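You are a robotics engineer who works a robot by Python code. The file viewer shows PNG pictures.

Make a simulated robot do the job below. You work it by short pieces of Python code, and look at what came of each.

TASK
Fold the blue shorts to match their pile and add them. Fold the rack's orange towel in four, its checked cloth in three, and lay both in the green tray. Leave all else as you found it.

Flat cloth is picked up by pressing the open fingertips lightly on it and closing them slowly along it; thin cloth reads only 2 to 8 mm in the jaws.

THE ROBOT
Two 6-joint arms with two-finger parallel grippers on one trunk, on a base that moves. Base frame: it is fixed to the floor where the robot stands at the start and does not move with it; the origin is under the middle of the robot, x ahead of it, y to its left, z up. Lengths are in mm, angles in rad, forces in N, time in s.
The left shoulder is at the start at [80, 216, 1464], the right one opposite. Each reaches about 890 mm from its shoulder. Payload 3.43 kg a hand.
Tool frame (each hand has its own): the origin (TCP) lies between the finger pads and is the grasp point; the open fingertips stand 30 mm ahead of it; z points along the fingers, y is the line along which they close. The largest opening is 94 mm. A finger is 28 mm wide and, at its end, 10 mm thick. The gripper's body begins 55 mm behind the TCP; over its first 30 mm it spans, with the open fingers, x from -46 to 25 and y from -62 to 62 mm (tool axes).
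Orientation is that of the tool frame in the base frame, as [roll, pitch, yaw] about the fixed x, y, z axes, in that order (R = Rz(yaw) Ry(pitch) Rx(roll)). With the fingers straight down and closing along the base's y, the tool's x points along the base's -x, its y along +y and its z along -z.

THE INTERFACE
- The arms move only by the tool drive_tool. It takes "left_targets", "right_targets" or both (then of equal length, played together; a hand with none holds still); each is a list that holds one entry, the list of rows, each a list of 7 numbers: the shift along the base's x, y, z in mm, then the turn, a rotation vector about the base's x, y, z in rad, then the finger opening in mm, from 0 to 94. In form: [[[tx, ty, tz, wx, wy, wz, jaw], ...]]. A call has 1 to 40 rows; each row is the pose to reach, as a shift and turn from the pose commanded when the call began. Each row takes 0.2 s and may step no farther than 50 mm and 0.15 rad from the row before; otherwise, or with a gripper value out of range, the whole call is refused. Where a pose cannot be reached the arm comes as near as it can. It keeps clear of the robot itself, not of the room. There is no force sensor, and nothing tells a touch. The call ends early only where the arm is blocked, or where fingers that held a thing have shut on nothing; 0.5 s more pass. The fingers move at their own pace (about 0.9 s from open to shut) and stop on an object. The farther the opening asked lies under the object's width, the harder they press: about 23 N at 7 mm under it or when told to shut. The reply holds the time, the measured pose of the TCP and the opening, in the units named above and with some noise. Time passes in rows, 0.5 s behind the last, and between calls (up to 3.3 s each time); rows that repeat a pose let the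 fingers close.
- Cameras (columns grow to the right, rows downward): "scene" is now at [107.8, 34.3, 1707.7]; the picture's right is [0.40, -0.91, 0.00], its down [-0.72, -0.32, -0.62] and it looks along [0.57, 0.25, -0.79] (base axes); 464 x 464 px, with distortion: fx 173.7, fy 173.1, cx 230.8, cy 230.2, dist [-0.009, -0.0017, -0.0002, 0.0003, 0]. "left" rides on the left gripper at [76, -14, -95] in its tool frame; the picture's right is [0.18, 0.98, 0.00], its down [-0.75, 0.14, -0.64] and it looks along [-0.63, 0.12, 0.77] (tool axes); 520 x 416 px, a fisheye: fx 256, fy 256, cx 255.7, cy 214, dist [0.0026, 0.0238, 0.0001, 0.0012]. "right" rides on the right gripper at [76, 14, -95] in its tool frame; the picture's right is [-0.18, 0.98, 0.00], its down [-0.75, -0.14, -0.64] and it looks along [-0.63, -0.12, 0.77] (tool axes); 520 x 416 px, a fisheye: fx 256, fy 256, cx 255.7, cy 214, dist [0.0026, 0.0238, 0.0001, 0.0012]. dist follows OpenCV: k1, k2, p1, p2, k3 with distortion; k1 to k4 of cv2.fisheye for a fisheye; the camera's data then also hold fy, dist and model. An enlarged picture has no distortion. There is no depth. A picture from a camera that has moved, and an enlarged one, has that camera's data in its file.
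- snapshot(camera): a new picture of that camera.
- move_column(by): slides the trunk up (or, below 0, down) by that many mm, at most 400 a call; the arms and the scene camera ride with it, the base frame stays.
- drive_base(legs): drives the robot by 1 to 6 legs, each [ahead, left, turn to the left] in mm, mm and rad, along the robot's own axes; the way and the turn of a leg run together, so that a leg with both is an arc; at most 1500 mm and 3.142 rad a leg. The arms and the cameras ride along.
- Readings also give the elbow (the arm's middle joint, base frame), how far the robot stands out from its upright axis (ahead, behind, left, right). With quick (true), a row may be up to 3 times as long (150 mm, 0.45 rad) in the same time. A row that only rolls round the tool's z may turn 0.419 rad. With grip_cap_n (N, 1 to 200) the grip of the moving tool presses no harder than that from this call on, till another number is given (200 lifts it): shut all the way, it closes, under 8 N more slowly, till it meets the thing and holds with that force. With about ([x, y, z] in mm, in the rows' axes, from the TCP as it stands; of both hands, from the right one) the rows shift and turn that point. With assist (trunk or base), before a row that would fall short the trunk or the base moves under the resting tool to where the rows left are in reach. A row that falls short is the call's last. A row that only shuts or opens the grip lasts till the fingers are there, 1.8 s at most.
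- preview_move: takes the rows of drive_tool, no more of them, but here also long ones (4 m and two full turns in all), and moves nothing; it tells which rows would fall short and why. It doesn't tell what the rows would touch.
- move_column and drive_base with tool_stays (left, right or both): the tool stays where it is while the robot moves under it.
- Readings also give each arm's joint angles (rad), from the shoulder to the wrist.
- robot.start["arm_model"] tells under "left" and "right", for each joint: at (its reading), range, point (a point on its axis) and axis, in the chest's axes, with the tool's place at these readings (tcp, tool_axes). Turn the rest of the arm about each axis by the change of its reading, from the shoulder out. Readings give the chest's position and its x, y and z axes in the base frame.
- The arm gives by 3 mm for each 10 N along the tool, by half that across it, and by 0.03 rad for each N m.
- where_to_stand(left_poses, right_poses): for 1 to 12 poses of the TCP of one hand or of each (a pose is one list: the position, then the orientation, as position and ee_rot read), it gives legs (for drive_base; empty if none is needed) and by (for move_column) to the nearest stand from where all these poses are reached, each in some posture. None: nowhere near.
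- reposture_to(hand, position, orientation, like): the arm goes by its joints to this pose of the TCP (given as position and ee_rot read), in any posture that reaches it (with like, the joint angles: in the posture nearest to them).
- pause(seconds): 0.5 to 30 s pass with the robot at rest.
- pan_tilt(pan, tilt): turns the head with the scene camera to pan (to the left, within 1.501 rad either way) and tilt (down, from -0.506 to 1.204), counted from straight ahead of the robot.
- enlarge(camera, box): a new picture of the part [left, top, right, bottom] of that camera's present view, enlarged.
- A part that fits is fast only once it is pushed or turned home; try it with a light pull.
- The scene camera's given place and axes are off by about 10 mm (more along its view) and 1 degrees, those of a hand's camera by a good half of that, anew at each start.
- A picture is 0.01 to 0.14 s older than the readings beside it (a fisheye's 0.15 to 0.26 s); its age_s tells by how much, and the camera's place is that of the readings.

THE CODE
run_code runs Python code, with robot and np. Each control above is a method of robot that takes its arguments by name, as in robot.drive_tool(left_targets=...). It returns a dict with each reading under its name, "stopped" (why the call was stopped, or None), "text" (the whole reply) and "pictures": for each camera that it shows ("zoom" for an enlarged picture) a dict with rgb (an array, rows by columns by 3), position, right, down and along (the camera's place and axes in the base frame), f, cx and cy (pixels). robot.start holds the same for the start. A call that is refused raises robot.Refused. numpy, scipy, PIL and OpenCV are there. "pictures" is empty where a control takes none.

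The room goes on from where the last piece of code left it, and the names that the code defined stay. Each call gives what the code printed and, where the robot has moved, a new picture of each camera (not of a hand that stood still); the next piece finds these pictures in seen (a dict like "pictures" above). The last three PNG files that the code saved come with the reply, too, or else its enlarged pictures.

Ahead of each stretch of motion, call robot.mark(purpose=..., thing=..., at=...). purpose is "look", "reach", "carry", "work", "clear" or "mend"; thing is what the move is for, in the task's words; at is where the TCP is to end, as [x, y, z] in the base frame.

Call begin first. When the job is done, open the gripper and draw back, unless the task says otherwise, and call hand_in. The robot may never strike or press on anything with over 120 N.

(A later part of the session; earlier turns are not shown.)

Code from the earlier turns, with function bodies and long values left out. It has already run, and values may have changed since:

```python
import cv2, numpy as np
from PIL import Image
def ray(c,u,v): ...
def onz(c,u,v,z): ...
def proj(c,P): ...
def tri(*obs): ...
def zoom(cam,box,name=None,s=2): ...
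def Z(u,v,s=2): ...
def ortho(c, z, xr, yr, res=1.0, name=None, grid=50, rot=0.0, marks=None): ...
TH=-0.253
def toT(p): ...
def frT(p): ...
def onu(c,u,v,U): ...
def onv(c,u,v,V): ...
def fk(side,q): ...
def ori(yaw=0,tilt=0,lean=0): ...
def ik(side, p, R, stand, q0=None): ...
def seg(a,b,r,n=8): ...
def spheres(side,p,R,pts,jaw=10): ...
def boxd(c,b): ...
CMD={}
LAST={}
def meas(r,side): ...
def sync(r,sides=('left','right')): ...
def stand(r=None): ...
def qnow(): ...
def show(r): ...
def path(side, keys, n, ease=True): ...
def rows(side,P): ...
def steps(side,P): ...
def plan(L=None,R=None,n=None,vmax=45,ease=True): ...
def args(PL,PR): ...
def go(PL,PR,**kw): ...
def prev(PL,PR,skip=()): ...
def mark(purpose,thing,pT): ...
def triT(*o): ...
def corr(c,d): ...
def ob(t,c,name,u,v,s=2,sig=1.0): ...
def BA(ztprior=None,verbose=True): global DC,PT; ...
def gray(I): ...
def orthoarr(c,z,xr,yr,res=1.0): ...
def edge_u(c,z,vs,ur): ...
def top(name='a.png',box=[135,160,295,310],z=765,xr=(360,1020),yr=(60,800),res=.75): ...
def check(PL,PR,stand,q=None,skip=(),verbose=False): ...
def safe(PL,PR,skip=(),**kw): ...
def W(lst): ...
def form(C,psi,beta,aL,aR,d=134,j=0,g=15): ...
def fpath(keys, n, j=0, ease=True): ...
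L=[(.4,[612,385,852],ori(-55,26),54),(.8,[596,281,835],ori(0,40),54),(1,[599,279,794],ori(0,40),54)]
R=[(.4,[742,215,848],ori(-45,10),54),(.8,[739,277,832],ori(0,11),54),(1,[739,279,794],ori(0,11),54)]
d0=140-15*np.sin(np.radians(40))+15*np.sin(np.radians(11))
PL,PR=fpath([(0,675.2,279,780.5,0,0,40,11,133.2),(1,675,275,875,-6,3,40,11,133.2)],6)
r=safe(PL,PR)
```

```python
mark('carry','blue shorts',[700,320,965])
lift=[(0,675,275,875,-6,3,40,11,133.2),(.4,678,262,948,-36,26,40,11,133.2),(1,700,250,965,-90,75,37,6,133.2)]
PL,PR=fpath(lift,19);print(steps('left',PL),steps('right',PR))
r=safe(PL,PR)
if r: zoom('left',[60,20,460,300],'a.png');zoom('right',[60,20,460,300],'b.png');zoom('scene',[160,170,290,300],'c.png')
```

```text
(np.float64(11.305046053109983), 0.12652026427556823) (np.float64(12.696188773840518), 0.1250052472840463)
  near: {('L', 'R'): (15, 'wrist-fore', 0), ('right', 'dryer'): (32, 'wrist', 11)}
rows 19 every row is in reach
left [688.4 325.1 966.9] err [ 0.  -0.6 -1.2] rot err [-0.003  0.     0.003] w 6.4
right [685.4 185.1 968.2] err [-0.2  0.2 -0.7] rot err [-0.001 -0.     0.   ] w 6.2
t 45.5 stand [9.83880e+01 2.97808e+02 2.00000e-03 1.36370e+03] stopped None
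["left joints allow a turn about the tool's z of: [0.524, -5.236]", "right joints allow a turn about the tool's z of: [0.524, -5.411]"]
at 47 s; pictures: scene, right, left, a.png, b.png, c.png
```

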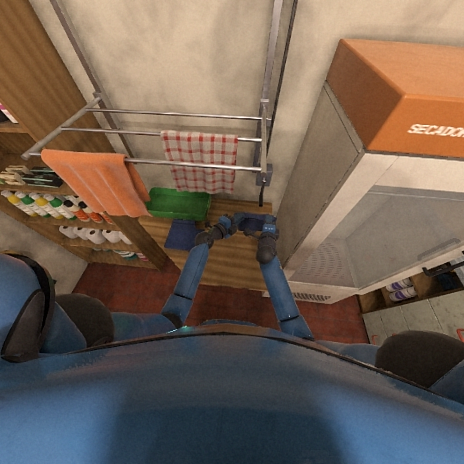

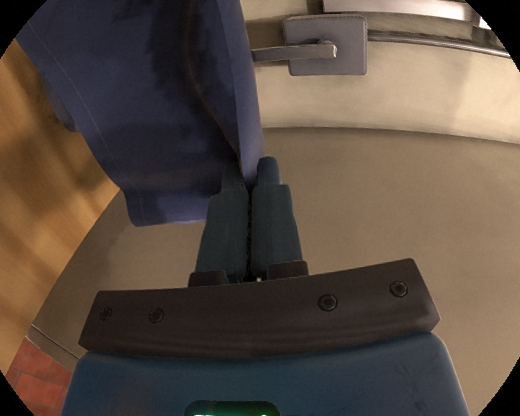

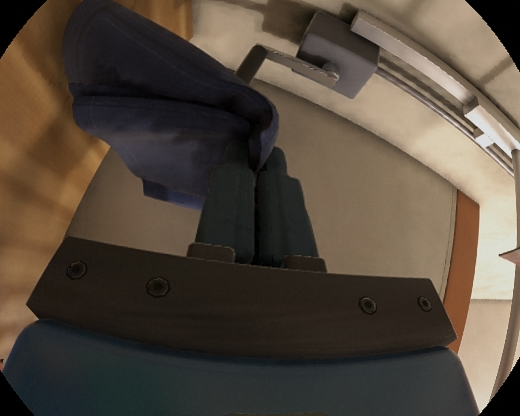

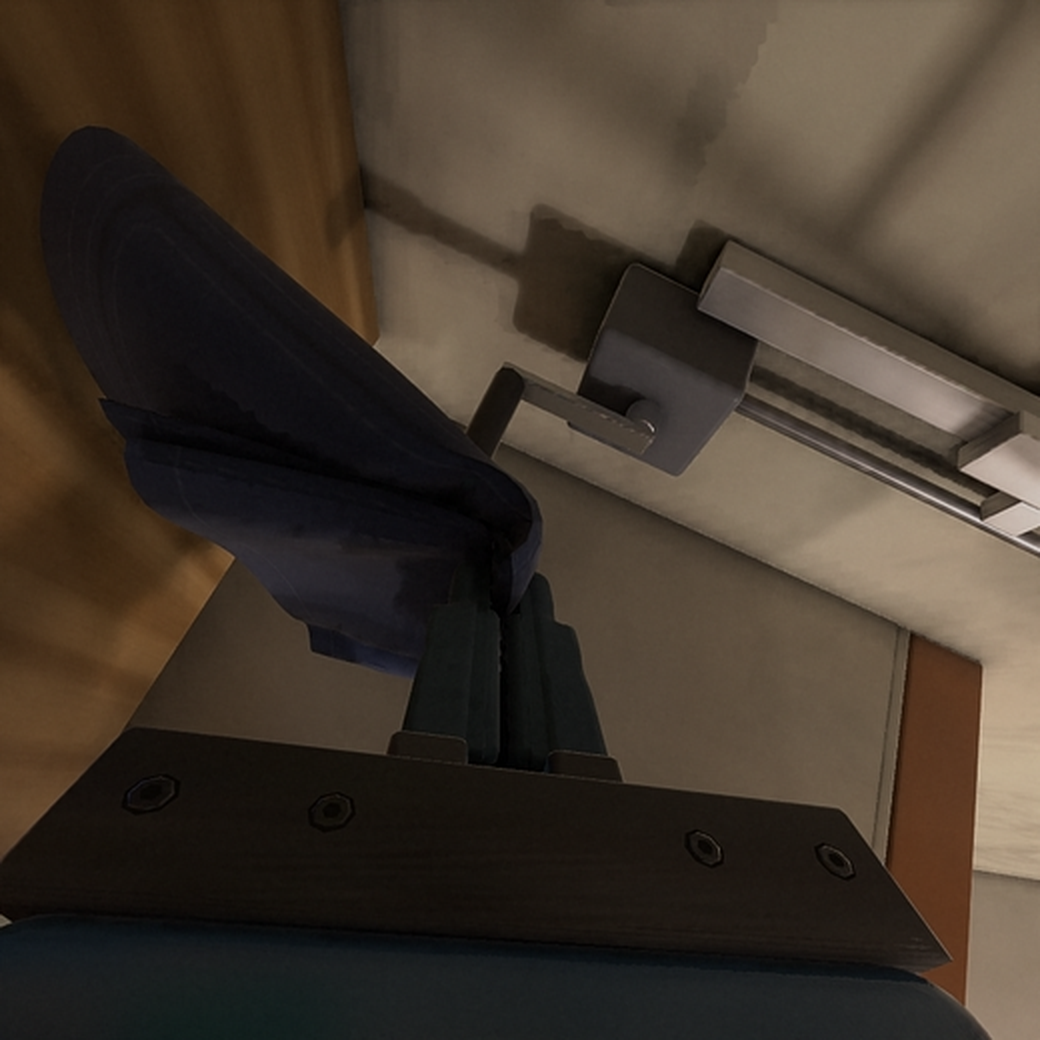

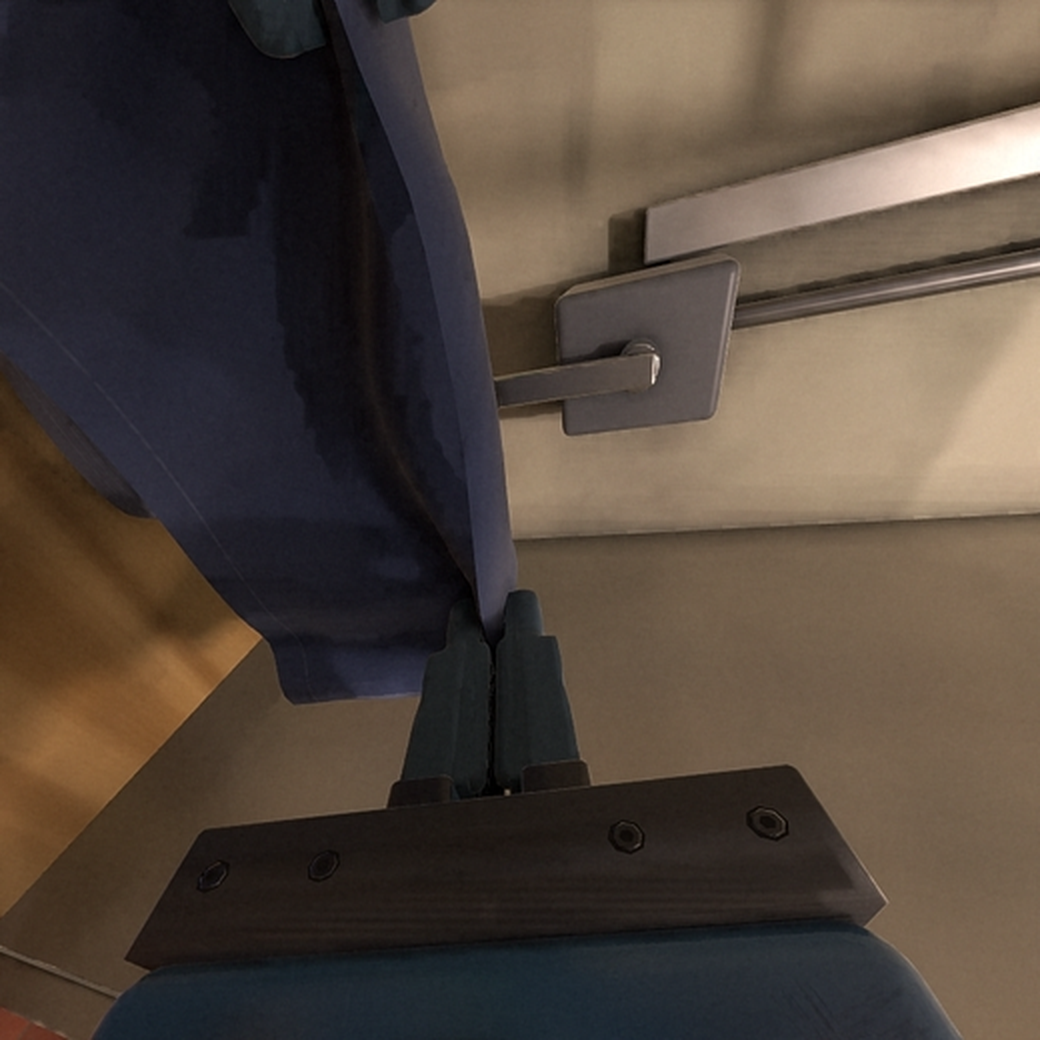

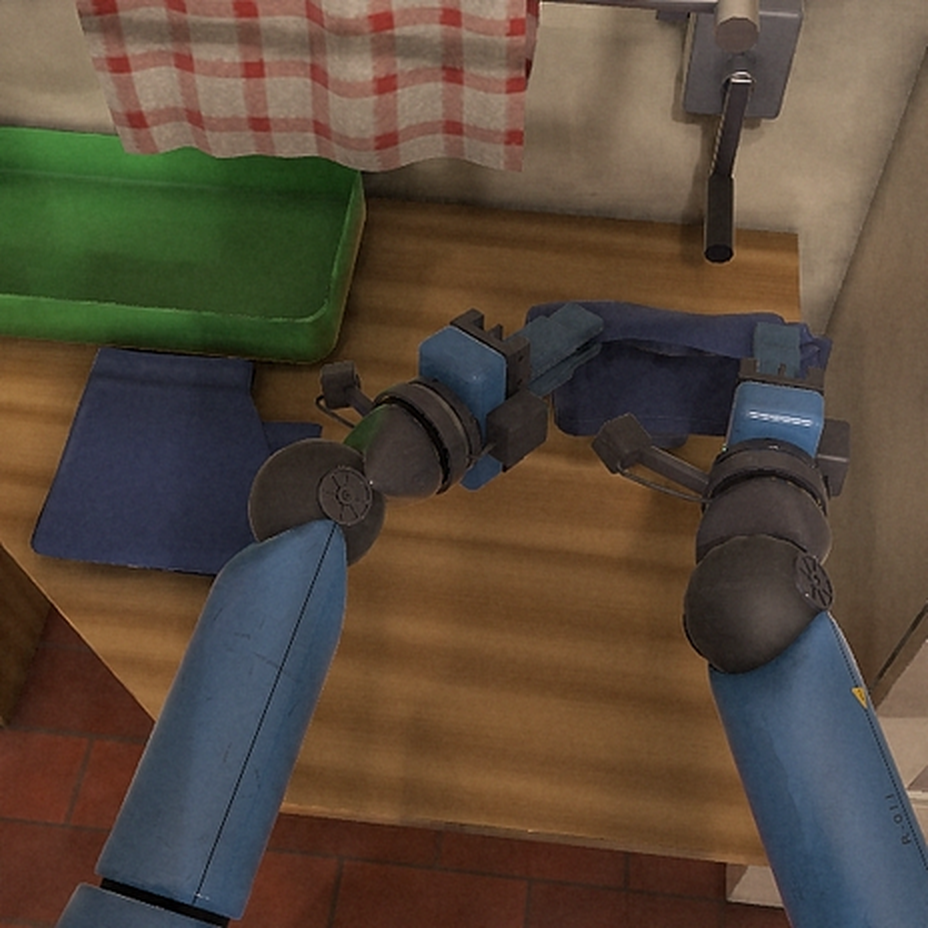

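```python
za=corr(zoom('left',[60,20,460,300]),DC['left']);zb=corr(zoom('right',[60,20,460,300]),DC['right']);zc=corr(zoom('scene',[160,170,290,300]),DC['scene'])
for V in (335,345,355): print('waist L',onv(za,*Z(92,127),V),'hem L',onv(za,*Z(103,400),V-20),onv(za,*Z(127,470),V-20))
print('waist R',triT((zb,*Z(150,517)),(zc,*Z(686,446))))
print('hem R',triT((zb,*Z(290,703)),(za,*Z(312,652))))
print('hem L',triT((zc,*Z(562,431)),(za,*Z(127,470))),'fold L', triT((zc,*Z(530,310)),(za,*Z(530,500))))
print(onv(zb,*Z(150,517),215))
ortho(zc,783,(540,860),(440,780),.4,'a.png',grid=25,rot=TH)
```

```text
waist L [786.9 335.  798. ] hem L [718.1 315.  828.9] [700.5 315.  847.2]
waist L [773.5 345.  814.6] hem L [712.6 325.  840.2] [696.5 325.  857. ]
waist L [760.1 355.  831.3] hem L [707.2 335.  851.5] [692.5 335.  866.7]
waist R (array([746.7, 218. , 781.4]), [3.0, 3.0])
hem R (array([699.2, 146.8, 854.6]), [0.2, 0.2])
hem L (array([699.9, 318. , 850.7]), [0.7, 0.7]) fold L (array([724.2, 346.2, 959.7]), [0.0, 0.0])
[756.3 215.  772. ]
at 47 s; pictures: a.png
```

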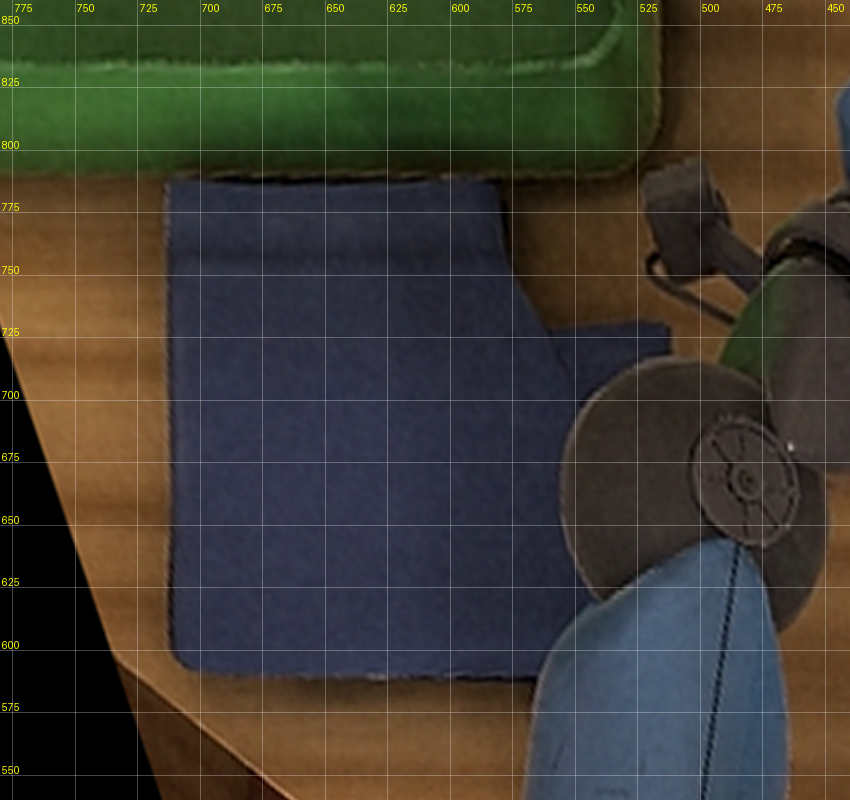

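```python
mark('carry','blue shorts',[680,690,985])
PL,PR=fpath([(0,700,250,965,-90,75,37,6,133.2),(1,690,250,985,-90,79,37,6,133.2)],2)
r=go(PL,PR)
st=stand();dv=367
ok=check([(PL[-1][0]+[0,dv*k/4,0],PL[-1][1]) for k in (4,)],[(PR[-1][0]+[0,dv*k/4,0],PR[-1][1]) for k in (4,)],(st[0],st[1]+dv,st[2],st[3]),qnow())
def drive(du,dv,dth=0,**kw):
    st=stand();h=st[2]+dth/2;c,s=np.cos(h),np.sin(h);k=np.sinc(dth/2/np.pi)
    r=robot.drive_base(legs=[[float((c*du+s*dv)/k),float((-s*du+c*dv)/k),float(dth)]],**kw)
    LAST['r']=r;s2=stand();d=np.array([s2[0]-st[0],s2[1]-st[1],0])
    sync(r);show(r);return r
if ok:
    r=drive(0,dv)
    za=corr(zoom('left',[0,0,400,280],'a.png'),DC['left']);zb=corr(zoom('right',[0,0,400,280],'b.png'),DC['right']);zc=corr(zoom('scene',[170,170,330,310],'c.png'),DC['scene'])
```

```text
left [677.3 325.2 986.8] err [-1.  -0.4 -0.5] rot err [-0.    -0.001  0.001] w 6.4
right [674.8 185.6 987.3] err [-0.5  0.7 -0.5] rot err [-0.001  0.001 -0.   ] w 6.2
t 48.0 stand [9.83380e+01 2.98002e+02 2.00000e-03 1.36370e+03] stopped None
["left joints allow a turn about the tool's z of: [0.524, -5.411]", "right joints allow a turn about the tool's z of: [0.524, -5.411]"]
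  near: {('left', 'towel'): (7, 'body', 0), ('right', 'towel'): (27, 'cam', 0), ('L', 'R'): (34, 'body-cam', 0)}
left [677.1 687.4 986.7] err [0. 0. 0.] rot err [0. 0. 0.] w 6.4
right [674.6 547.7 986.9] err [0. 0. 0.] rot err [0. 0. 0.] w 6.2
t 50.7 stand [9.80760e+01 6.60165e+02 3.00000e-03 1.36370e+03] stopped None
at 51 s; pictures: scene, right, left, a.png, b.png, c.png
```

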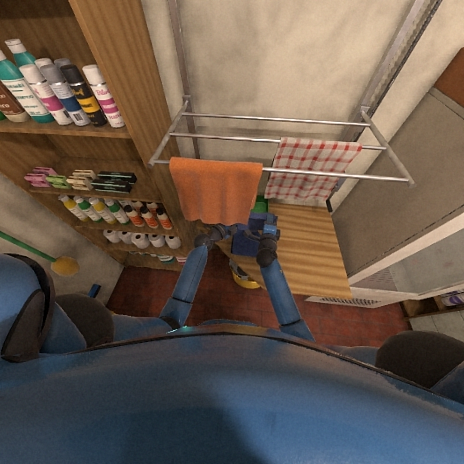

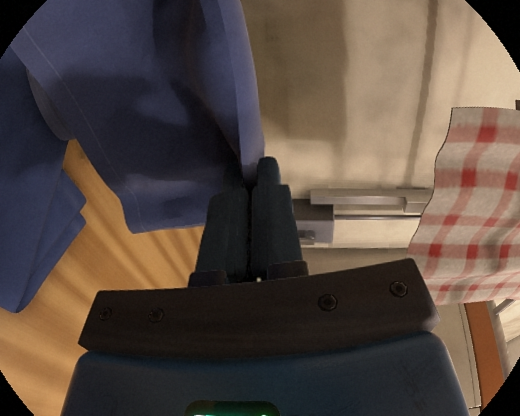

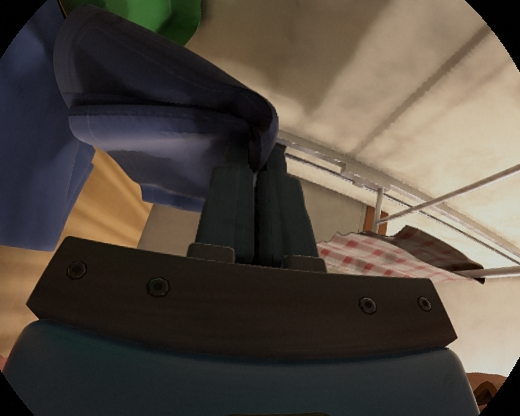

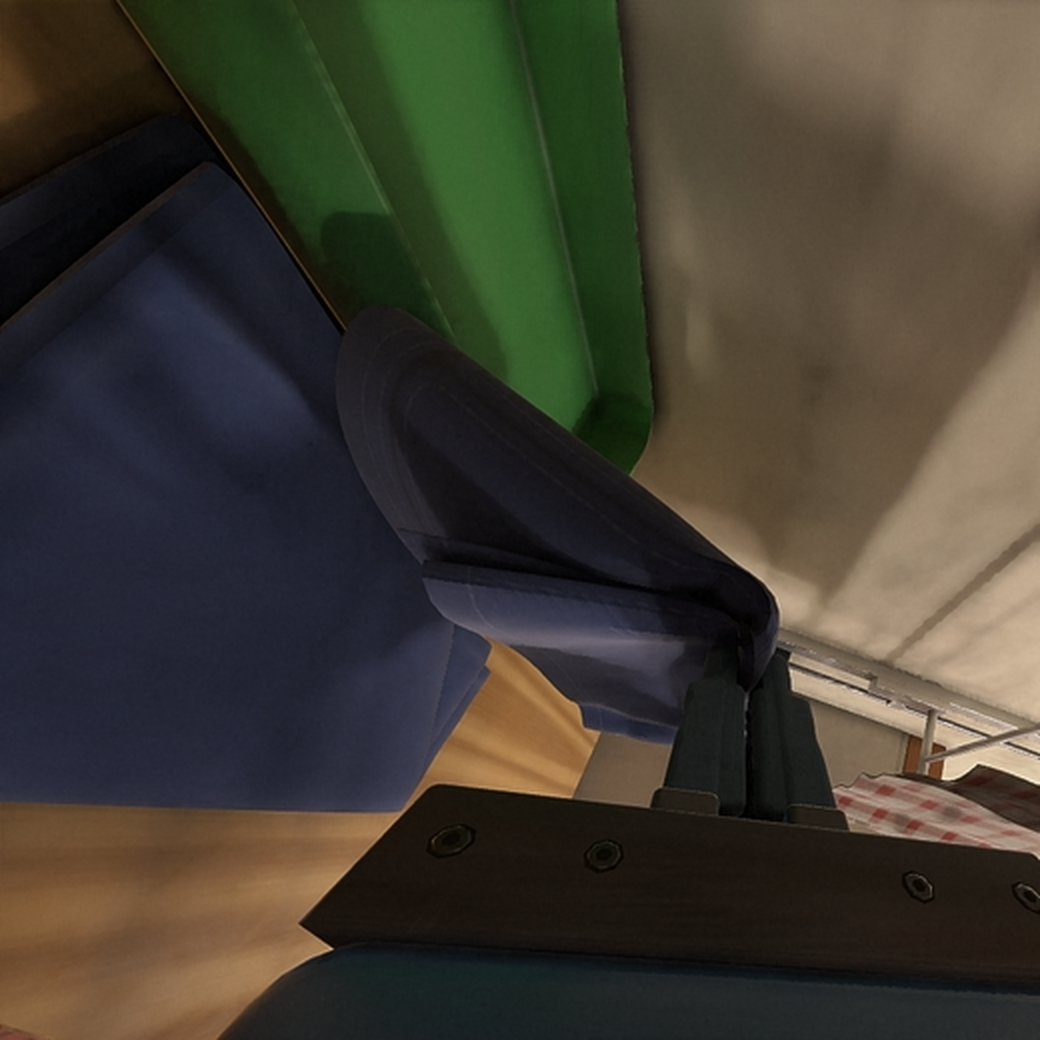

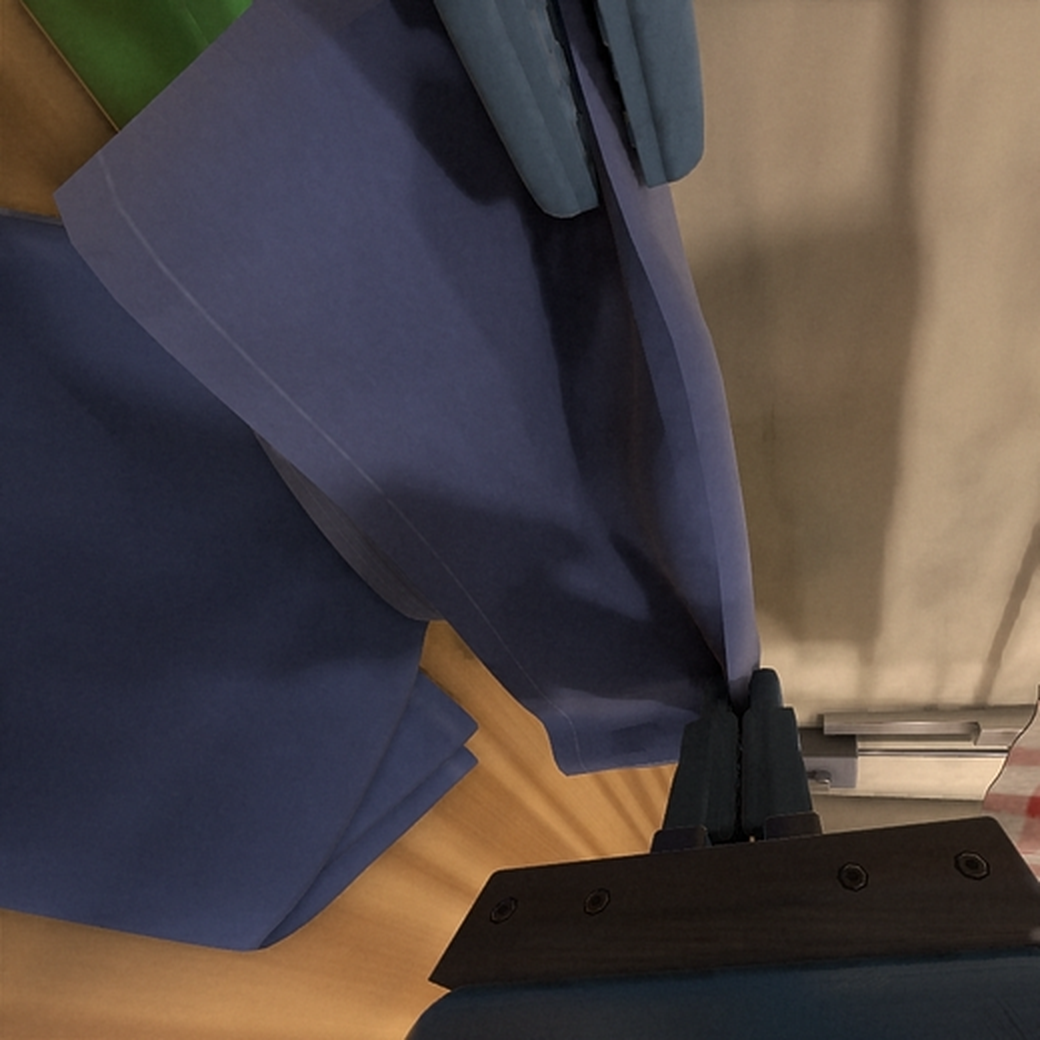

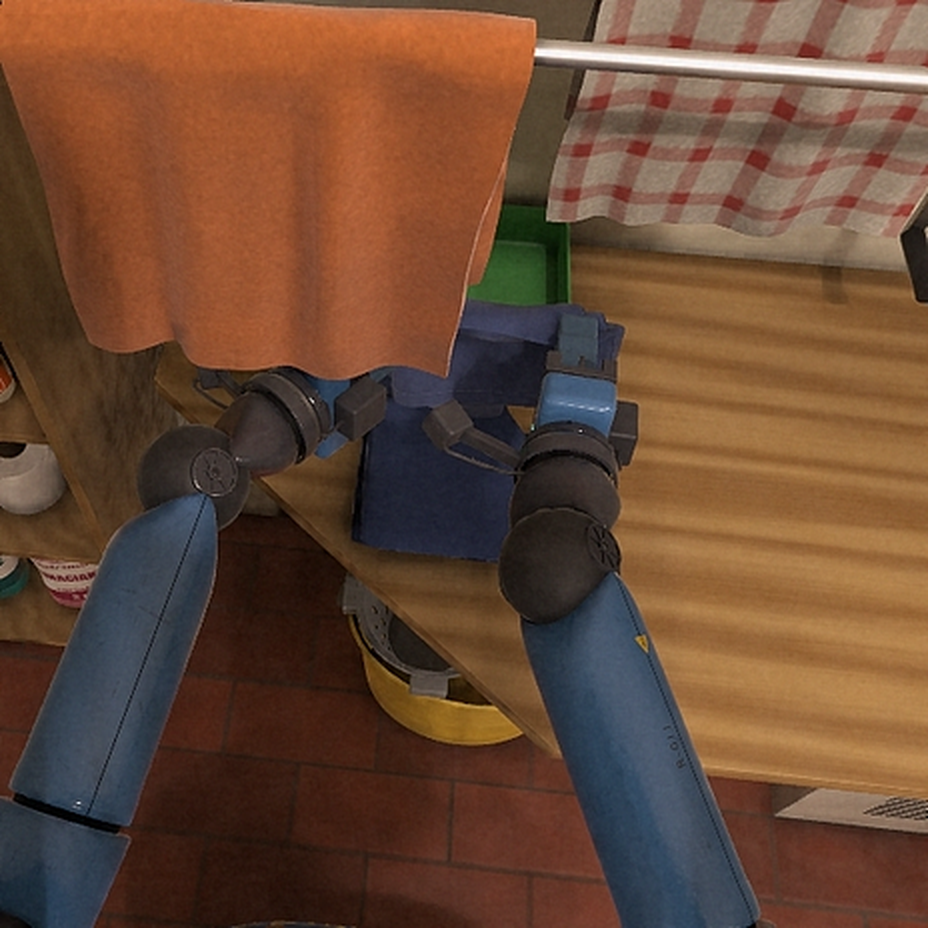

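```python
za0=zoom('left',[0,0,400,280]);zb0=zoom('right',[0,0,400,280]);zc0=zoom('scene',[170,170,330,310])
ob('left',za0,'pwl',208,163,sig=2);ob('right',zb0,'pnr',258,948,sig=3);ob('right',zb0,'hl',478,758,sig=2);ob('right',zb0,'hu',478,724,sig=2)
ob('scene',zc0,'pnl',358,545,sig=2);ob('scene',zc0,'tnl',553,757,sig=2);ob('scene',zc0,'tc',447,377,sig=1.5)
BA(ztprior=(760,0.5))
za,zb,zc=corr(za0,DC['left']),corr(zb0,DC['right']),corr(zc0,DC['scene'])
print('waist R',triT((zb,*Z(438,619)),(zc,*Z(503,415))),'hem L',triT((zb,*Z(55,192)),(za,*Z(428,590))),'hem R',triT((zb,*Z(565,774)),(za,*Z(586,728))))
for V in (700,708,716): print('waist L',onv(za,*Z(372,308),V))
ortho(za,785,(540,860),(440,780),.5,'a.png',grid=25,rot=TH);ortho(zb,785,(540,860),(440,780),.5,'b.png',grid=25,rot=TH)
```

```text
zt 759.9 +- 0.5 cost 27.5 101
scene [ -3.7   1.4 -13. ] [ 0.73  0.06 -0.41]
left [1.2 5.7 8.4] [0.1  0.42 0.07]
right [ 1.4 -2.  -1.3] [-0.22 -0.06 -0.15]
cR [ 706.8  352.6 1104. ] [8.2 2.4 8. ]
cr [697.6 268.7 762.8] [2.8 1.8 2.8]
ct [832.7 212.7 910.1] [ 9.5  3.2 10.5]
hf [924.  140.  764.2] [4.1 2.8 3. ]
hfi [729.6 140.4 761.7] [2.4 1.8 2.2]
hl [714.9 494.  776.6] [2.9 1.8 3.3]
hn [476.6 141.1 768.2] [1.2 1.2 2.2]
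hni [670.  140.5 764. ] [2.  1.7 2.1]
hu [731.1 511.4 778.9] [3.4 2.  3.8]
pnl [594.7 707.7 779.5] [3.7 2.8 4.5]
pnr [594.2 514.9 781.4] [1.5 1.3 2.5]
pwl [784.7 710.5 781.4] [3.5 2.4 3.8]
pwr [783.7 579.6 782.1] [9.1 3.  8.6]
re [ 563.2  264.5 1322.5] [3.9 2.8 4.2]
seam [697.9 421.6 763.4] [2.1 1.8 2.2]
tb [ 591.6  633.5 1154.5] [12.9  7.8 12.2]
tc [ 574.2  648.8 1081.2] [3.7 2.7 4.9]
tfl [765.6 936.7 759.9] [4.7 4.6 0.6]
tfr [1002.2  120.1  759.9] [3.9 2.8 0.6]
tnl [429.1 522.9 759.9] [1.5 1.7 0.6]
tnr [430.2 120.2 759.9] [1.6 1.6 0.6]
wf [837.3 471.5 765.8] [3.8 2.3 2.6]
wn [568.4 471.6 764.9] [1.3 1.2 1.9]
waist R (array([725.5, 583.7, 822.5]), [3.8, 3.8]) hem L (array([688. , 684.4, 877.5]), [1.0, 1.0]) hem R (array([690.4, 509.7, 875.6]), [0.1, 0.1])
waist L [767.3 700.  828.2]
waist L [757.  708.  840.7]
waist L [746.7 716.  853.3]
at 51 s; pictures: a.png, b.png
```

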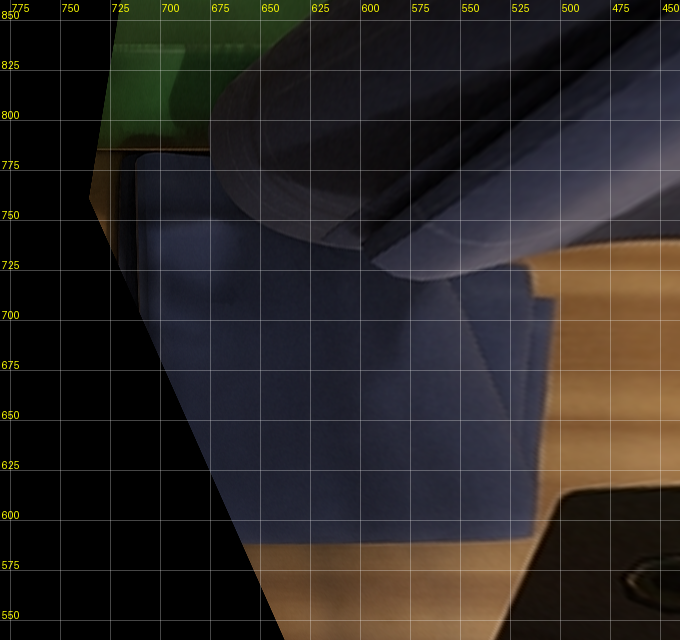

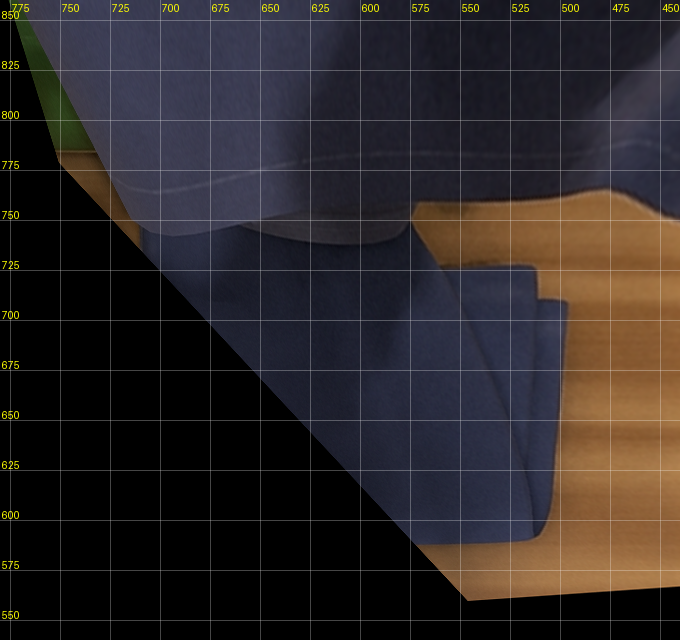

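```python
mark('carry','blue shorts',[589,690,811])
def curform():
    g=[CMD[s][0]+15*CMD[s][1][:,2] for s in ('left','right')];return (g[0]+g[1])/2,np.linalg.norm(g[0]-g[1])
C,d=curform();print(C,d)
K=[(0,*C,-90,79,37,6,d),(.2,711,615,950,-90,76,37,6,d),(.42,709,615,897,-90,68,37,6,d),(.58,684,615,866,-90,65,37,6,d),(.78,644,615,836,-90,65,37,6,d),(1,601,615,807,-90,66,37,6,d)]
PL,PR=fpath(K,16)
r=safe(PL,PR)
if r: za=corr(zoom('left',[0,0,400,280],'a.png'),DC['left']);zb=corr(zoom('right',[0,0,400,280],'b.png'),DC['right']);zc=corr(zoom('scene',[205,195,295,285],'c.png'),DC['scene'])
```

```text
[689.0403286  612.23257534 984.21588807] 132.21669045886293
  near: {('left', 'towel'): (13, 'body', 0), ('right', 'towel'): (34, 'cam', 0), ('L', 'R'): (33, 'body-cam', 15), ('left', 'table'): (11, 'body', 15), ('right', 'table'): (20, 'body', 15)}
rows 16 every row is in reach
left [590.7 691.9 813.5] err [0.7 1.8 1.6] rot err [-0.005 -0.009  0.004] w 6.2
right [587.4 552.2 813.7] err [0.  1.7 0.6] rot err [-0.002 -0.004 -0.004] w 6.2
t 55.0 stand [9.76480e+01 6.62223e+02 3.00000e-03 1.36380e+03] stopped None
["left joints allow a turn about the tool's z of: [0.175, -5.76]", "right joints allow a turn about the tool's z of: [0.0, -5.76]"]
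at 55 s; pictures: scene, right, left, a.png, b.png, c.png
```

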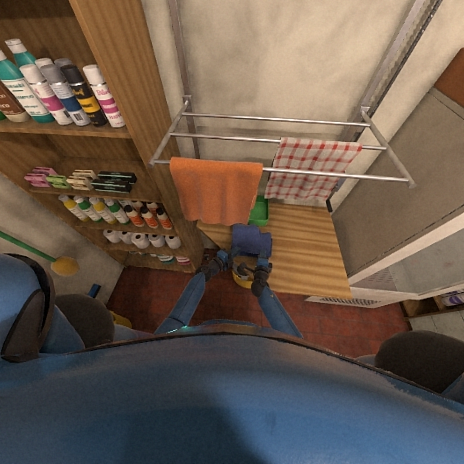

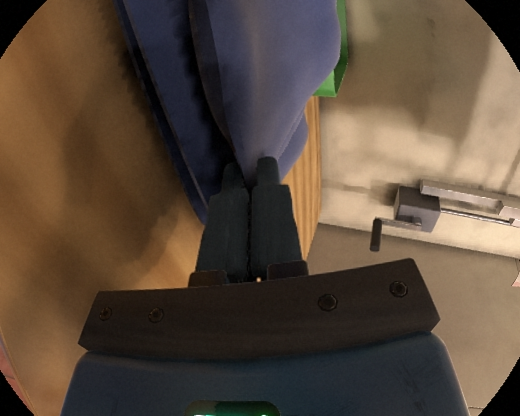

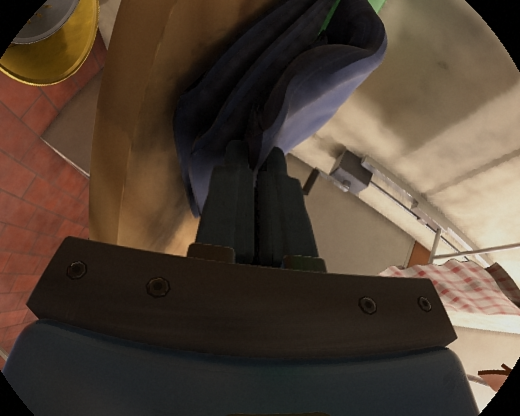

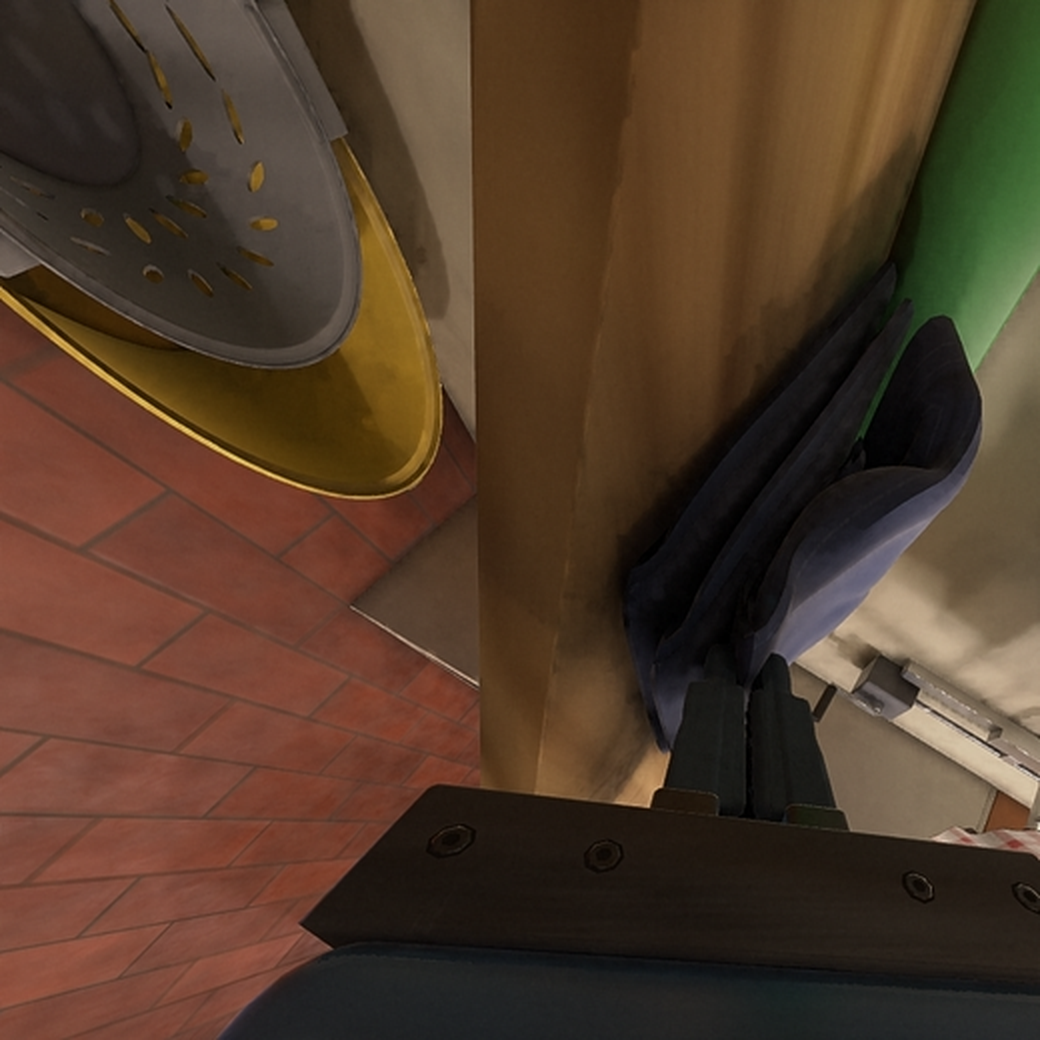

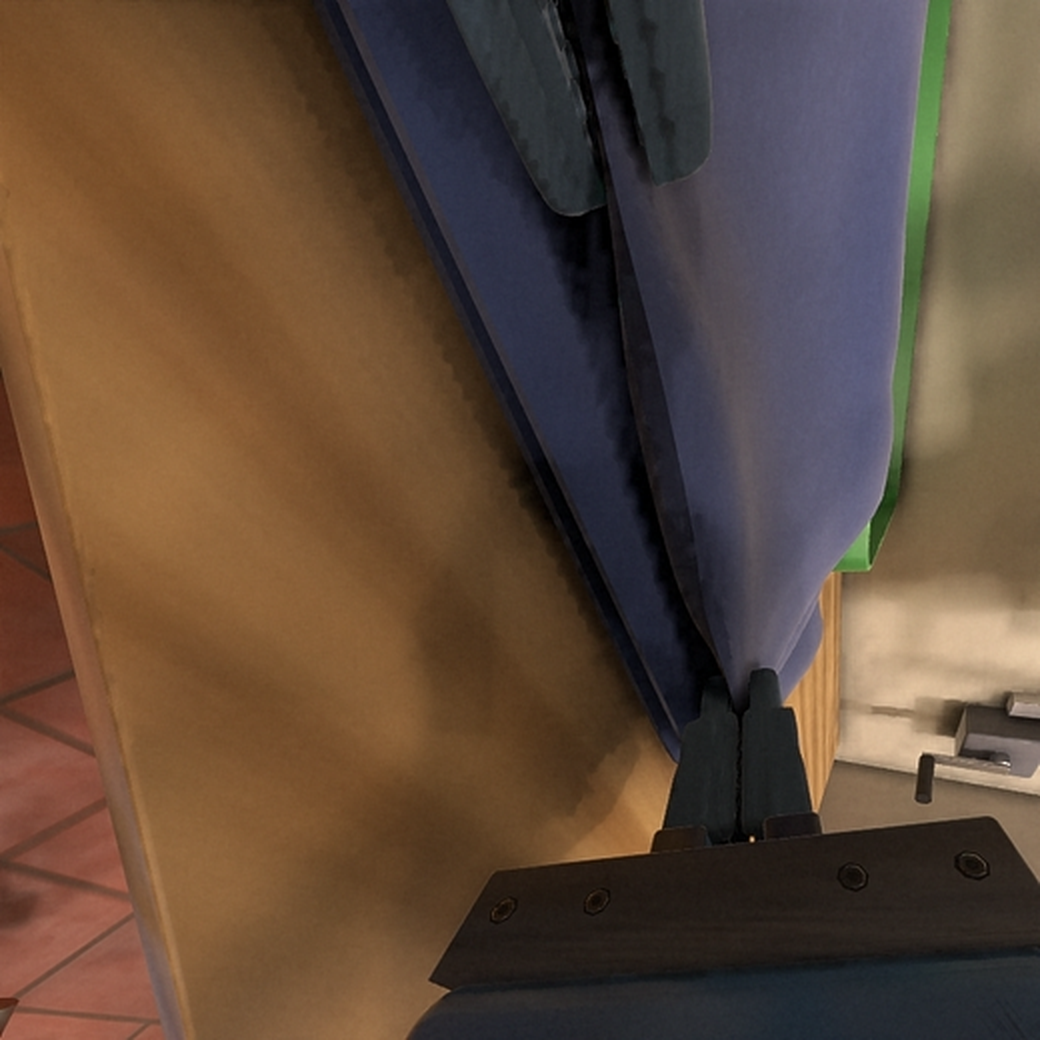

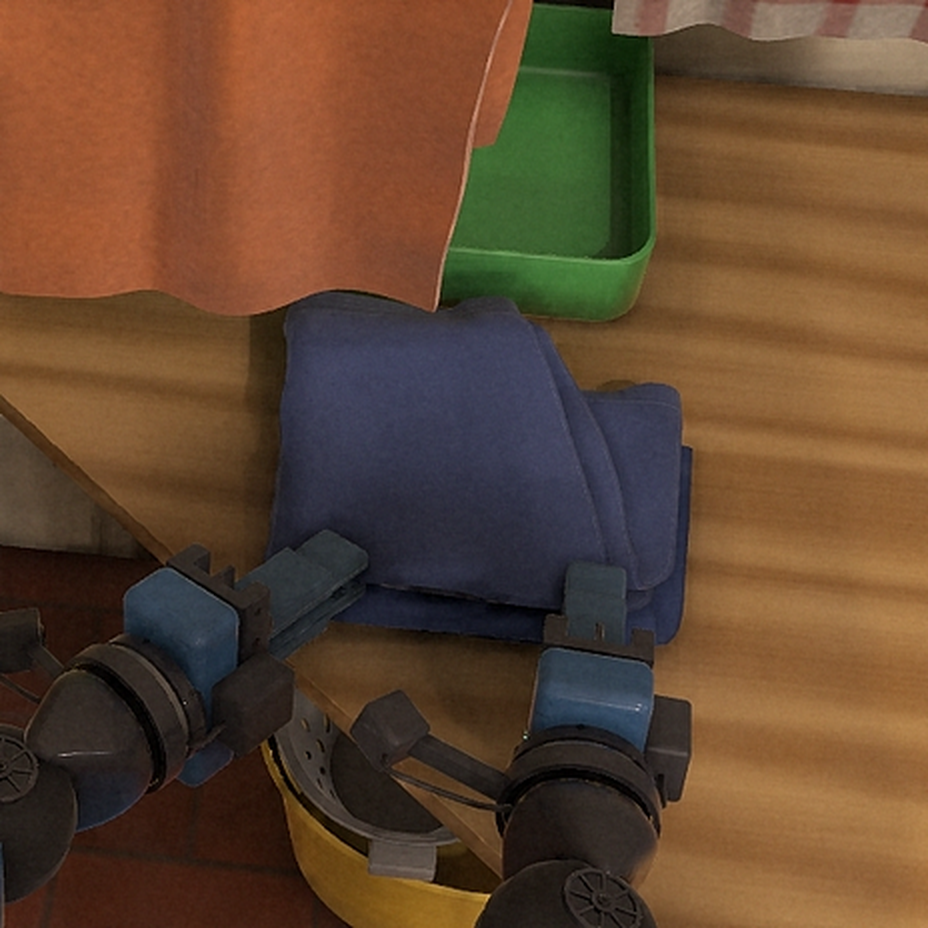

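```python
for p in [(893,263),(908,298),(937,316),(965,350),(983,405),(970,450),(940,475),(900,466),(860,470),(815,505),(780,570),(750,640),(865,440),(630,575),(660,650)]:
    print(p,onv(za,*Z(*p),712),onv(za,*Z(*p),700))
z=zoom('left',[230,0,420,170]);im=np.clip((z['rgb']/255.)**.55*255,0,255).astype(np.uint8);Image.fromarray(im).resize((1040,1040),Image.LANCZOS).save('a.png')
z=zoom('scene',[225,215,280,265]);im=np.clip((z['rgb']/255.)**.7*255,0,255).astype(np.uint8);Image.fromarray(im).resize((928,928),Image.LANCZOS).save('b.png')
ortho(zc,800,(540,860),(440,780),.4,'c.png',grid=25,rot=TH)
```

```text
(893, 263) [799.5 712.  765.2] [832.7 700.  758.4]
(908, 298) [784.3 712.  779.4] [815.4 700.  774.5]
(937, 316) [784.9 712.  793.7] [816.  700.  790.7]
(965, 350) [775.7 712.  811.3] [805.6 700.  810.7]
(983, 405) [752.  712.  828.9] [778.7 700.  830.7]
(970, 450) [725.3 712.  832.8] [748.4 700.  835.1]
(940, 475) [705.3 712.  827.4] [725.6 700.  829.1]
(900, 466) [698.2 712.  813.4] [717.6 700.  813.1]
(860, 470) [686.2 712.  802.3] [703.9 700.  800.5]
(815, 505) [662.2 712.  796.4] [676.8 700.  793.8]
(780, 570) [633.3 712.  798.7] [643.9 700.  796.5]
(750, 640) [607.5 712.  802.8] [614.6 700.  801.1]
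(865, 440) [699.8 712.  797.9] [719.4 700.  795.6]
(630, 575) [605.2 712.  764.9] [612.1 700.  758. ]
(660, 650) [590.7 712.  784.1] [595.5 700.  779.8]
at 55 s; pictures: a.png, b.png, c.png
```

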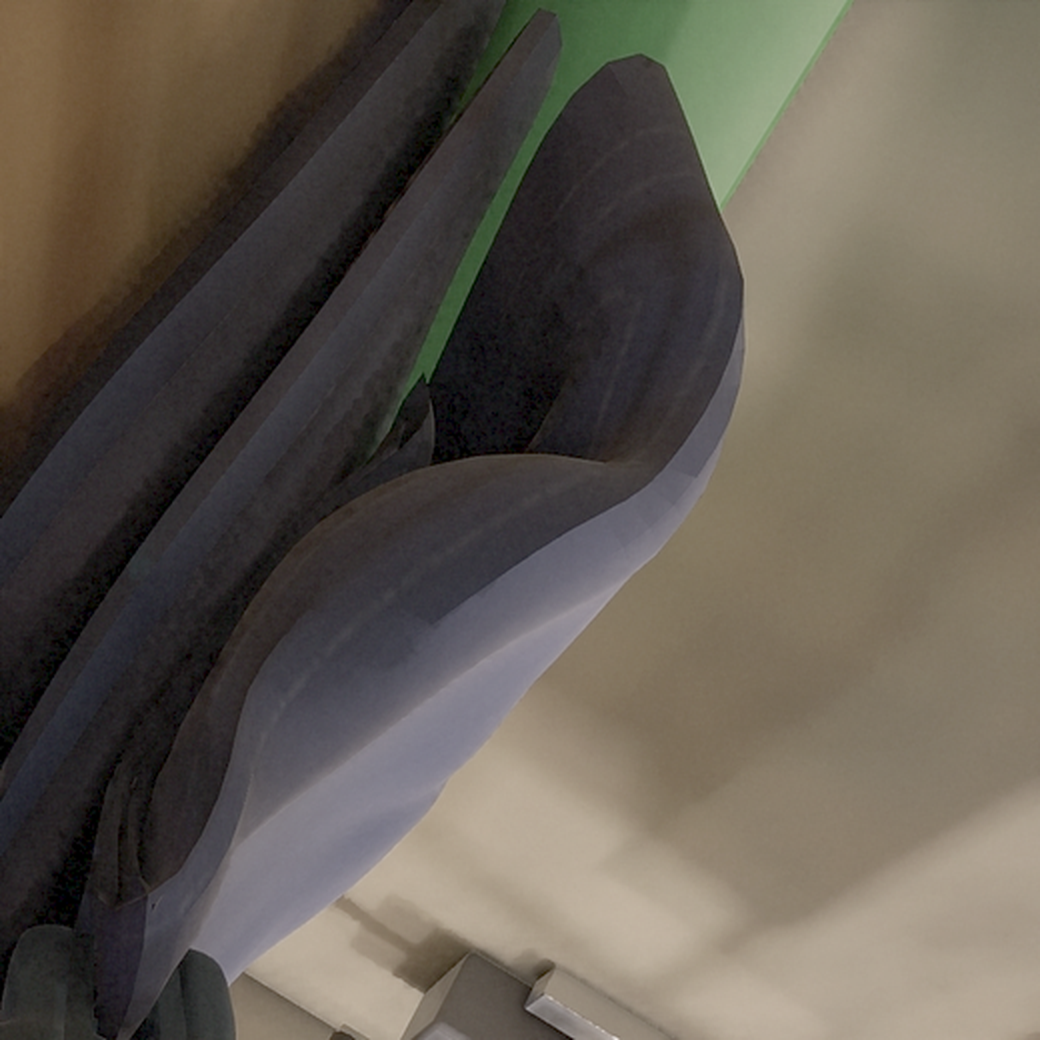

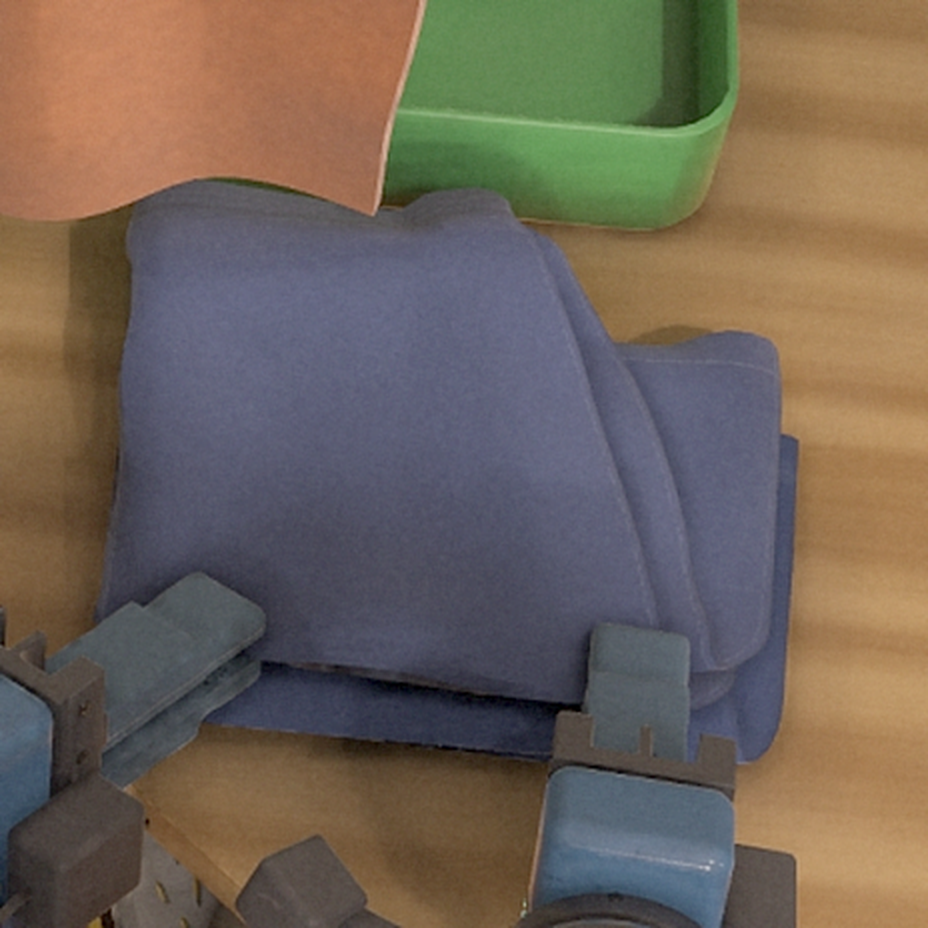

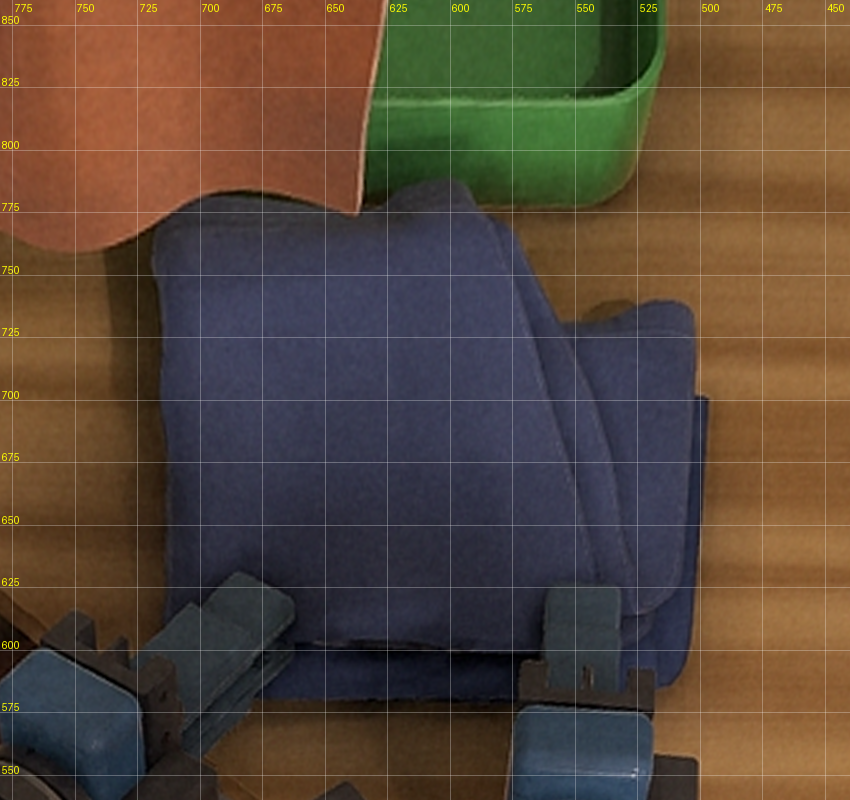

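```python
K=[(0,601,615,807,-90,66,37,6,d),(1,586,613,807,-90,68,37,6,d)]
PL,PR=fpath(K,3)
r=safe(PL,PR)
def bright(cam,box,name,g=.6):
    z=zoom(cam,box);im=np.clip((z['rgb']/255.)**g*255,0,255).astype(np.uint8);Image.fromarray(im).resize((im.shape[1]*2,im.shape[0]*2),Image.LANCZOS).save(name);return corr(z,DC[cam])
if r:
    za=bright('left',[160,0,420,230],'a.png');zc=bright('scene',[225,215,280,265],'b.png');ortho(zc,800,(540,860),(440,780),.4,'c.png',grid=25,rot=TH)
```

```text
near: {('left', 'table'): (9, 'body', 2), ('right', 'table'): (17, 'body', 2), ('L', 'R'): (33, 'body-cam', 2)}
rows 3 every row is in reach
left [575.4 690.4 813.1] err [0.5 2.3 1.6] rot err [-0.006 -0.004  0.003] w 6.2
right [572.1 550.6 813.3] err [-0.1  2.2  0.7] rot err [ 0.001  0.002 -0.003] w 6.2
t 56.2 stand [9.7623e+01 6.6232e+02 3.0000e-03 1.3637e+03] stopped None
["left joints allow a turn about the tool's z of: [0.0, -5.934]", "right joints allow a turn about the tool's z of: [0.0, -5.934]"]
at 56 s; pictures: scene, right, left, a.png, b.png, c.png
```

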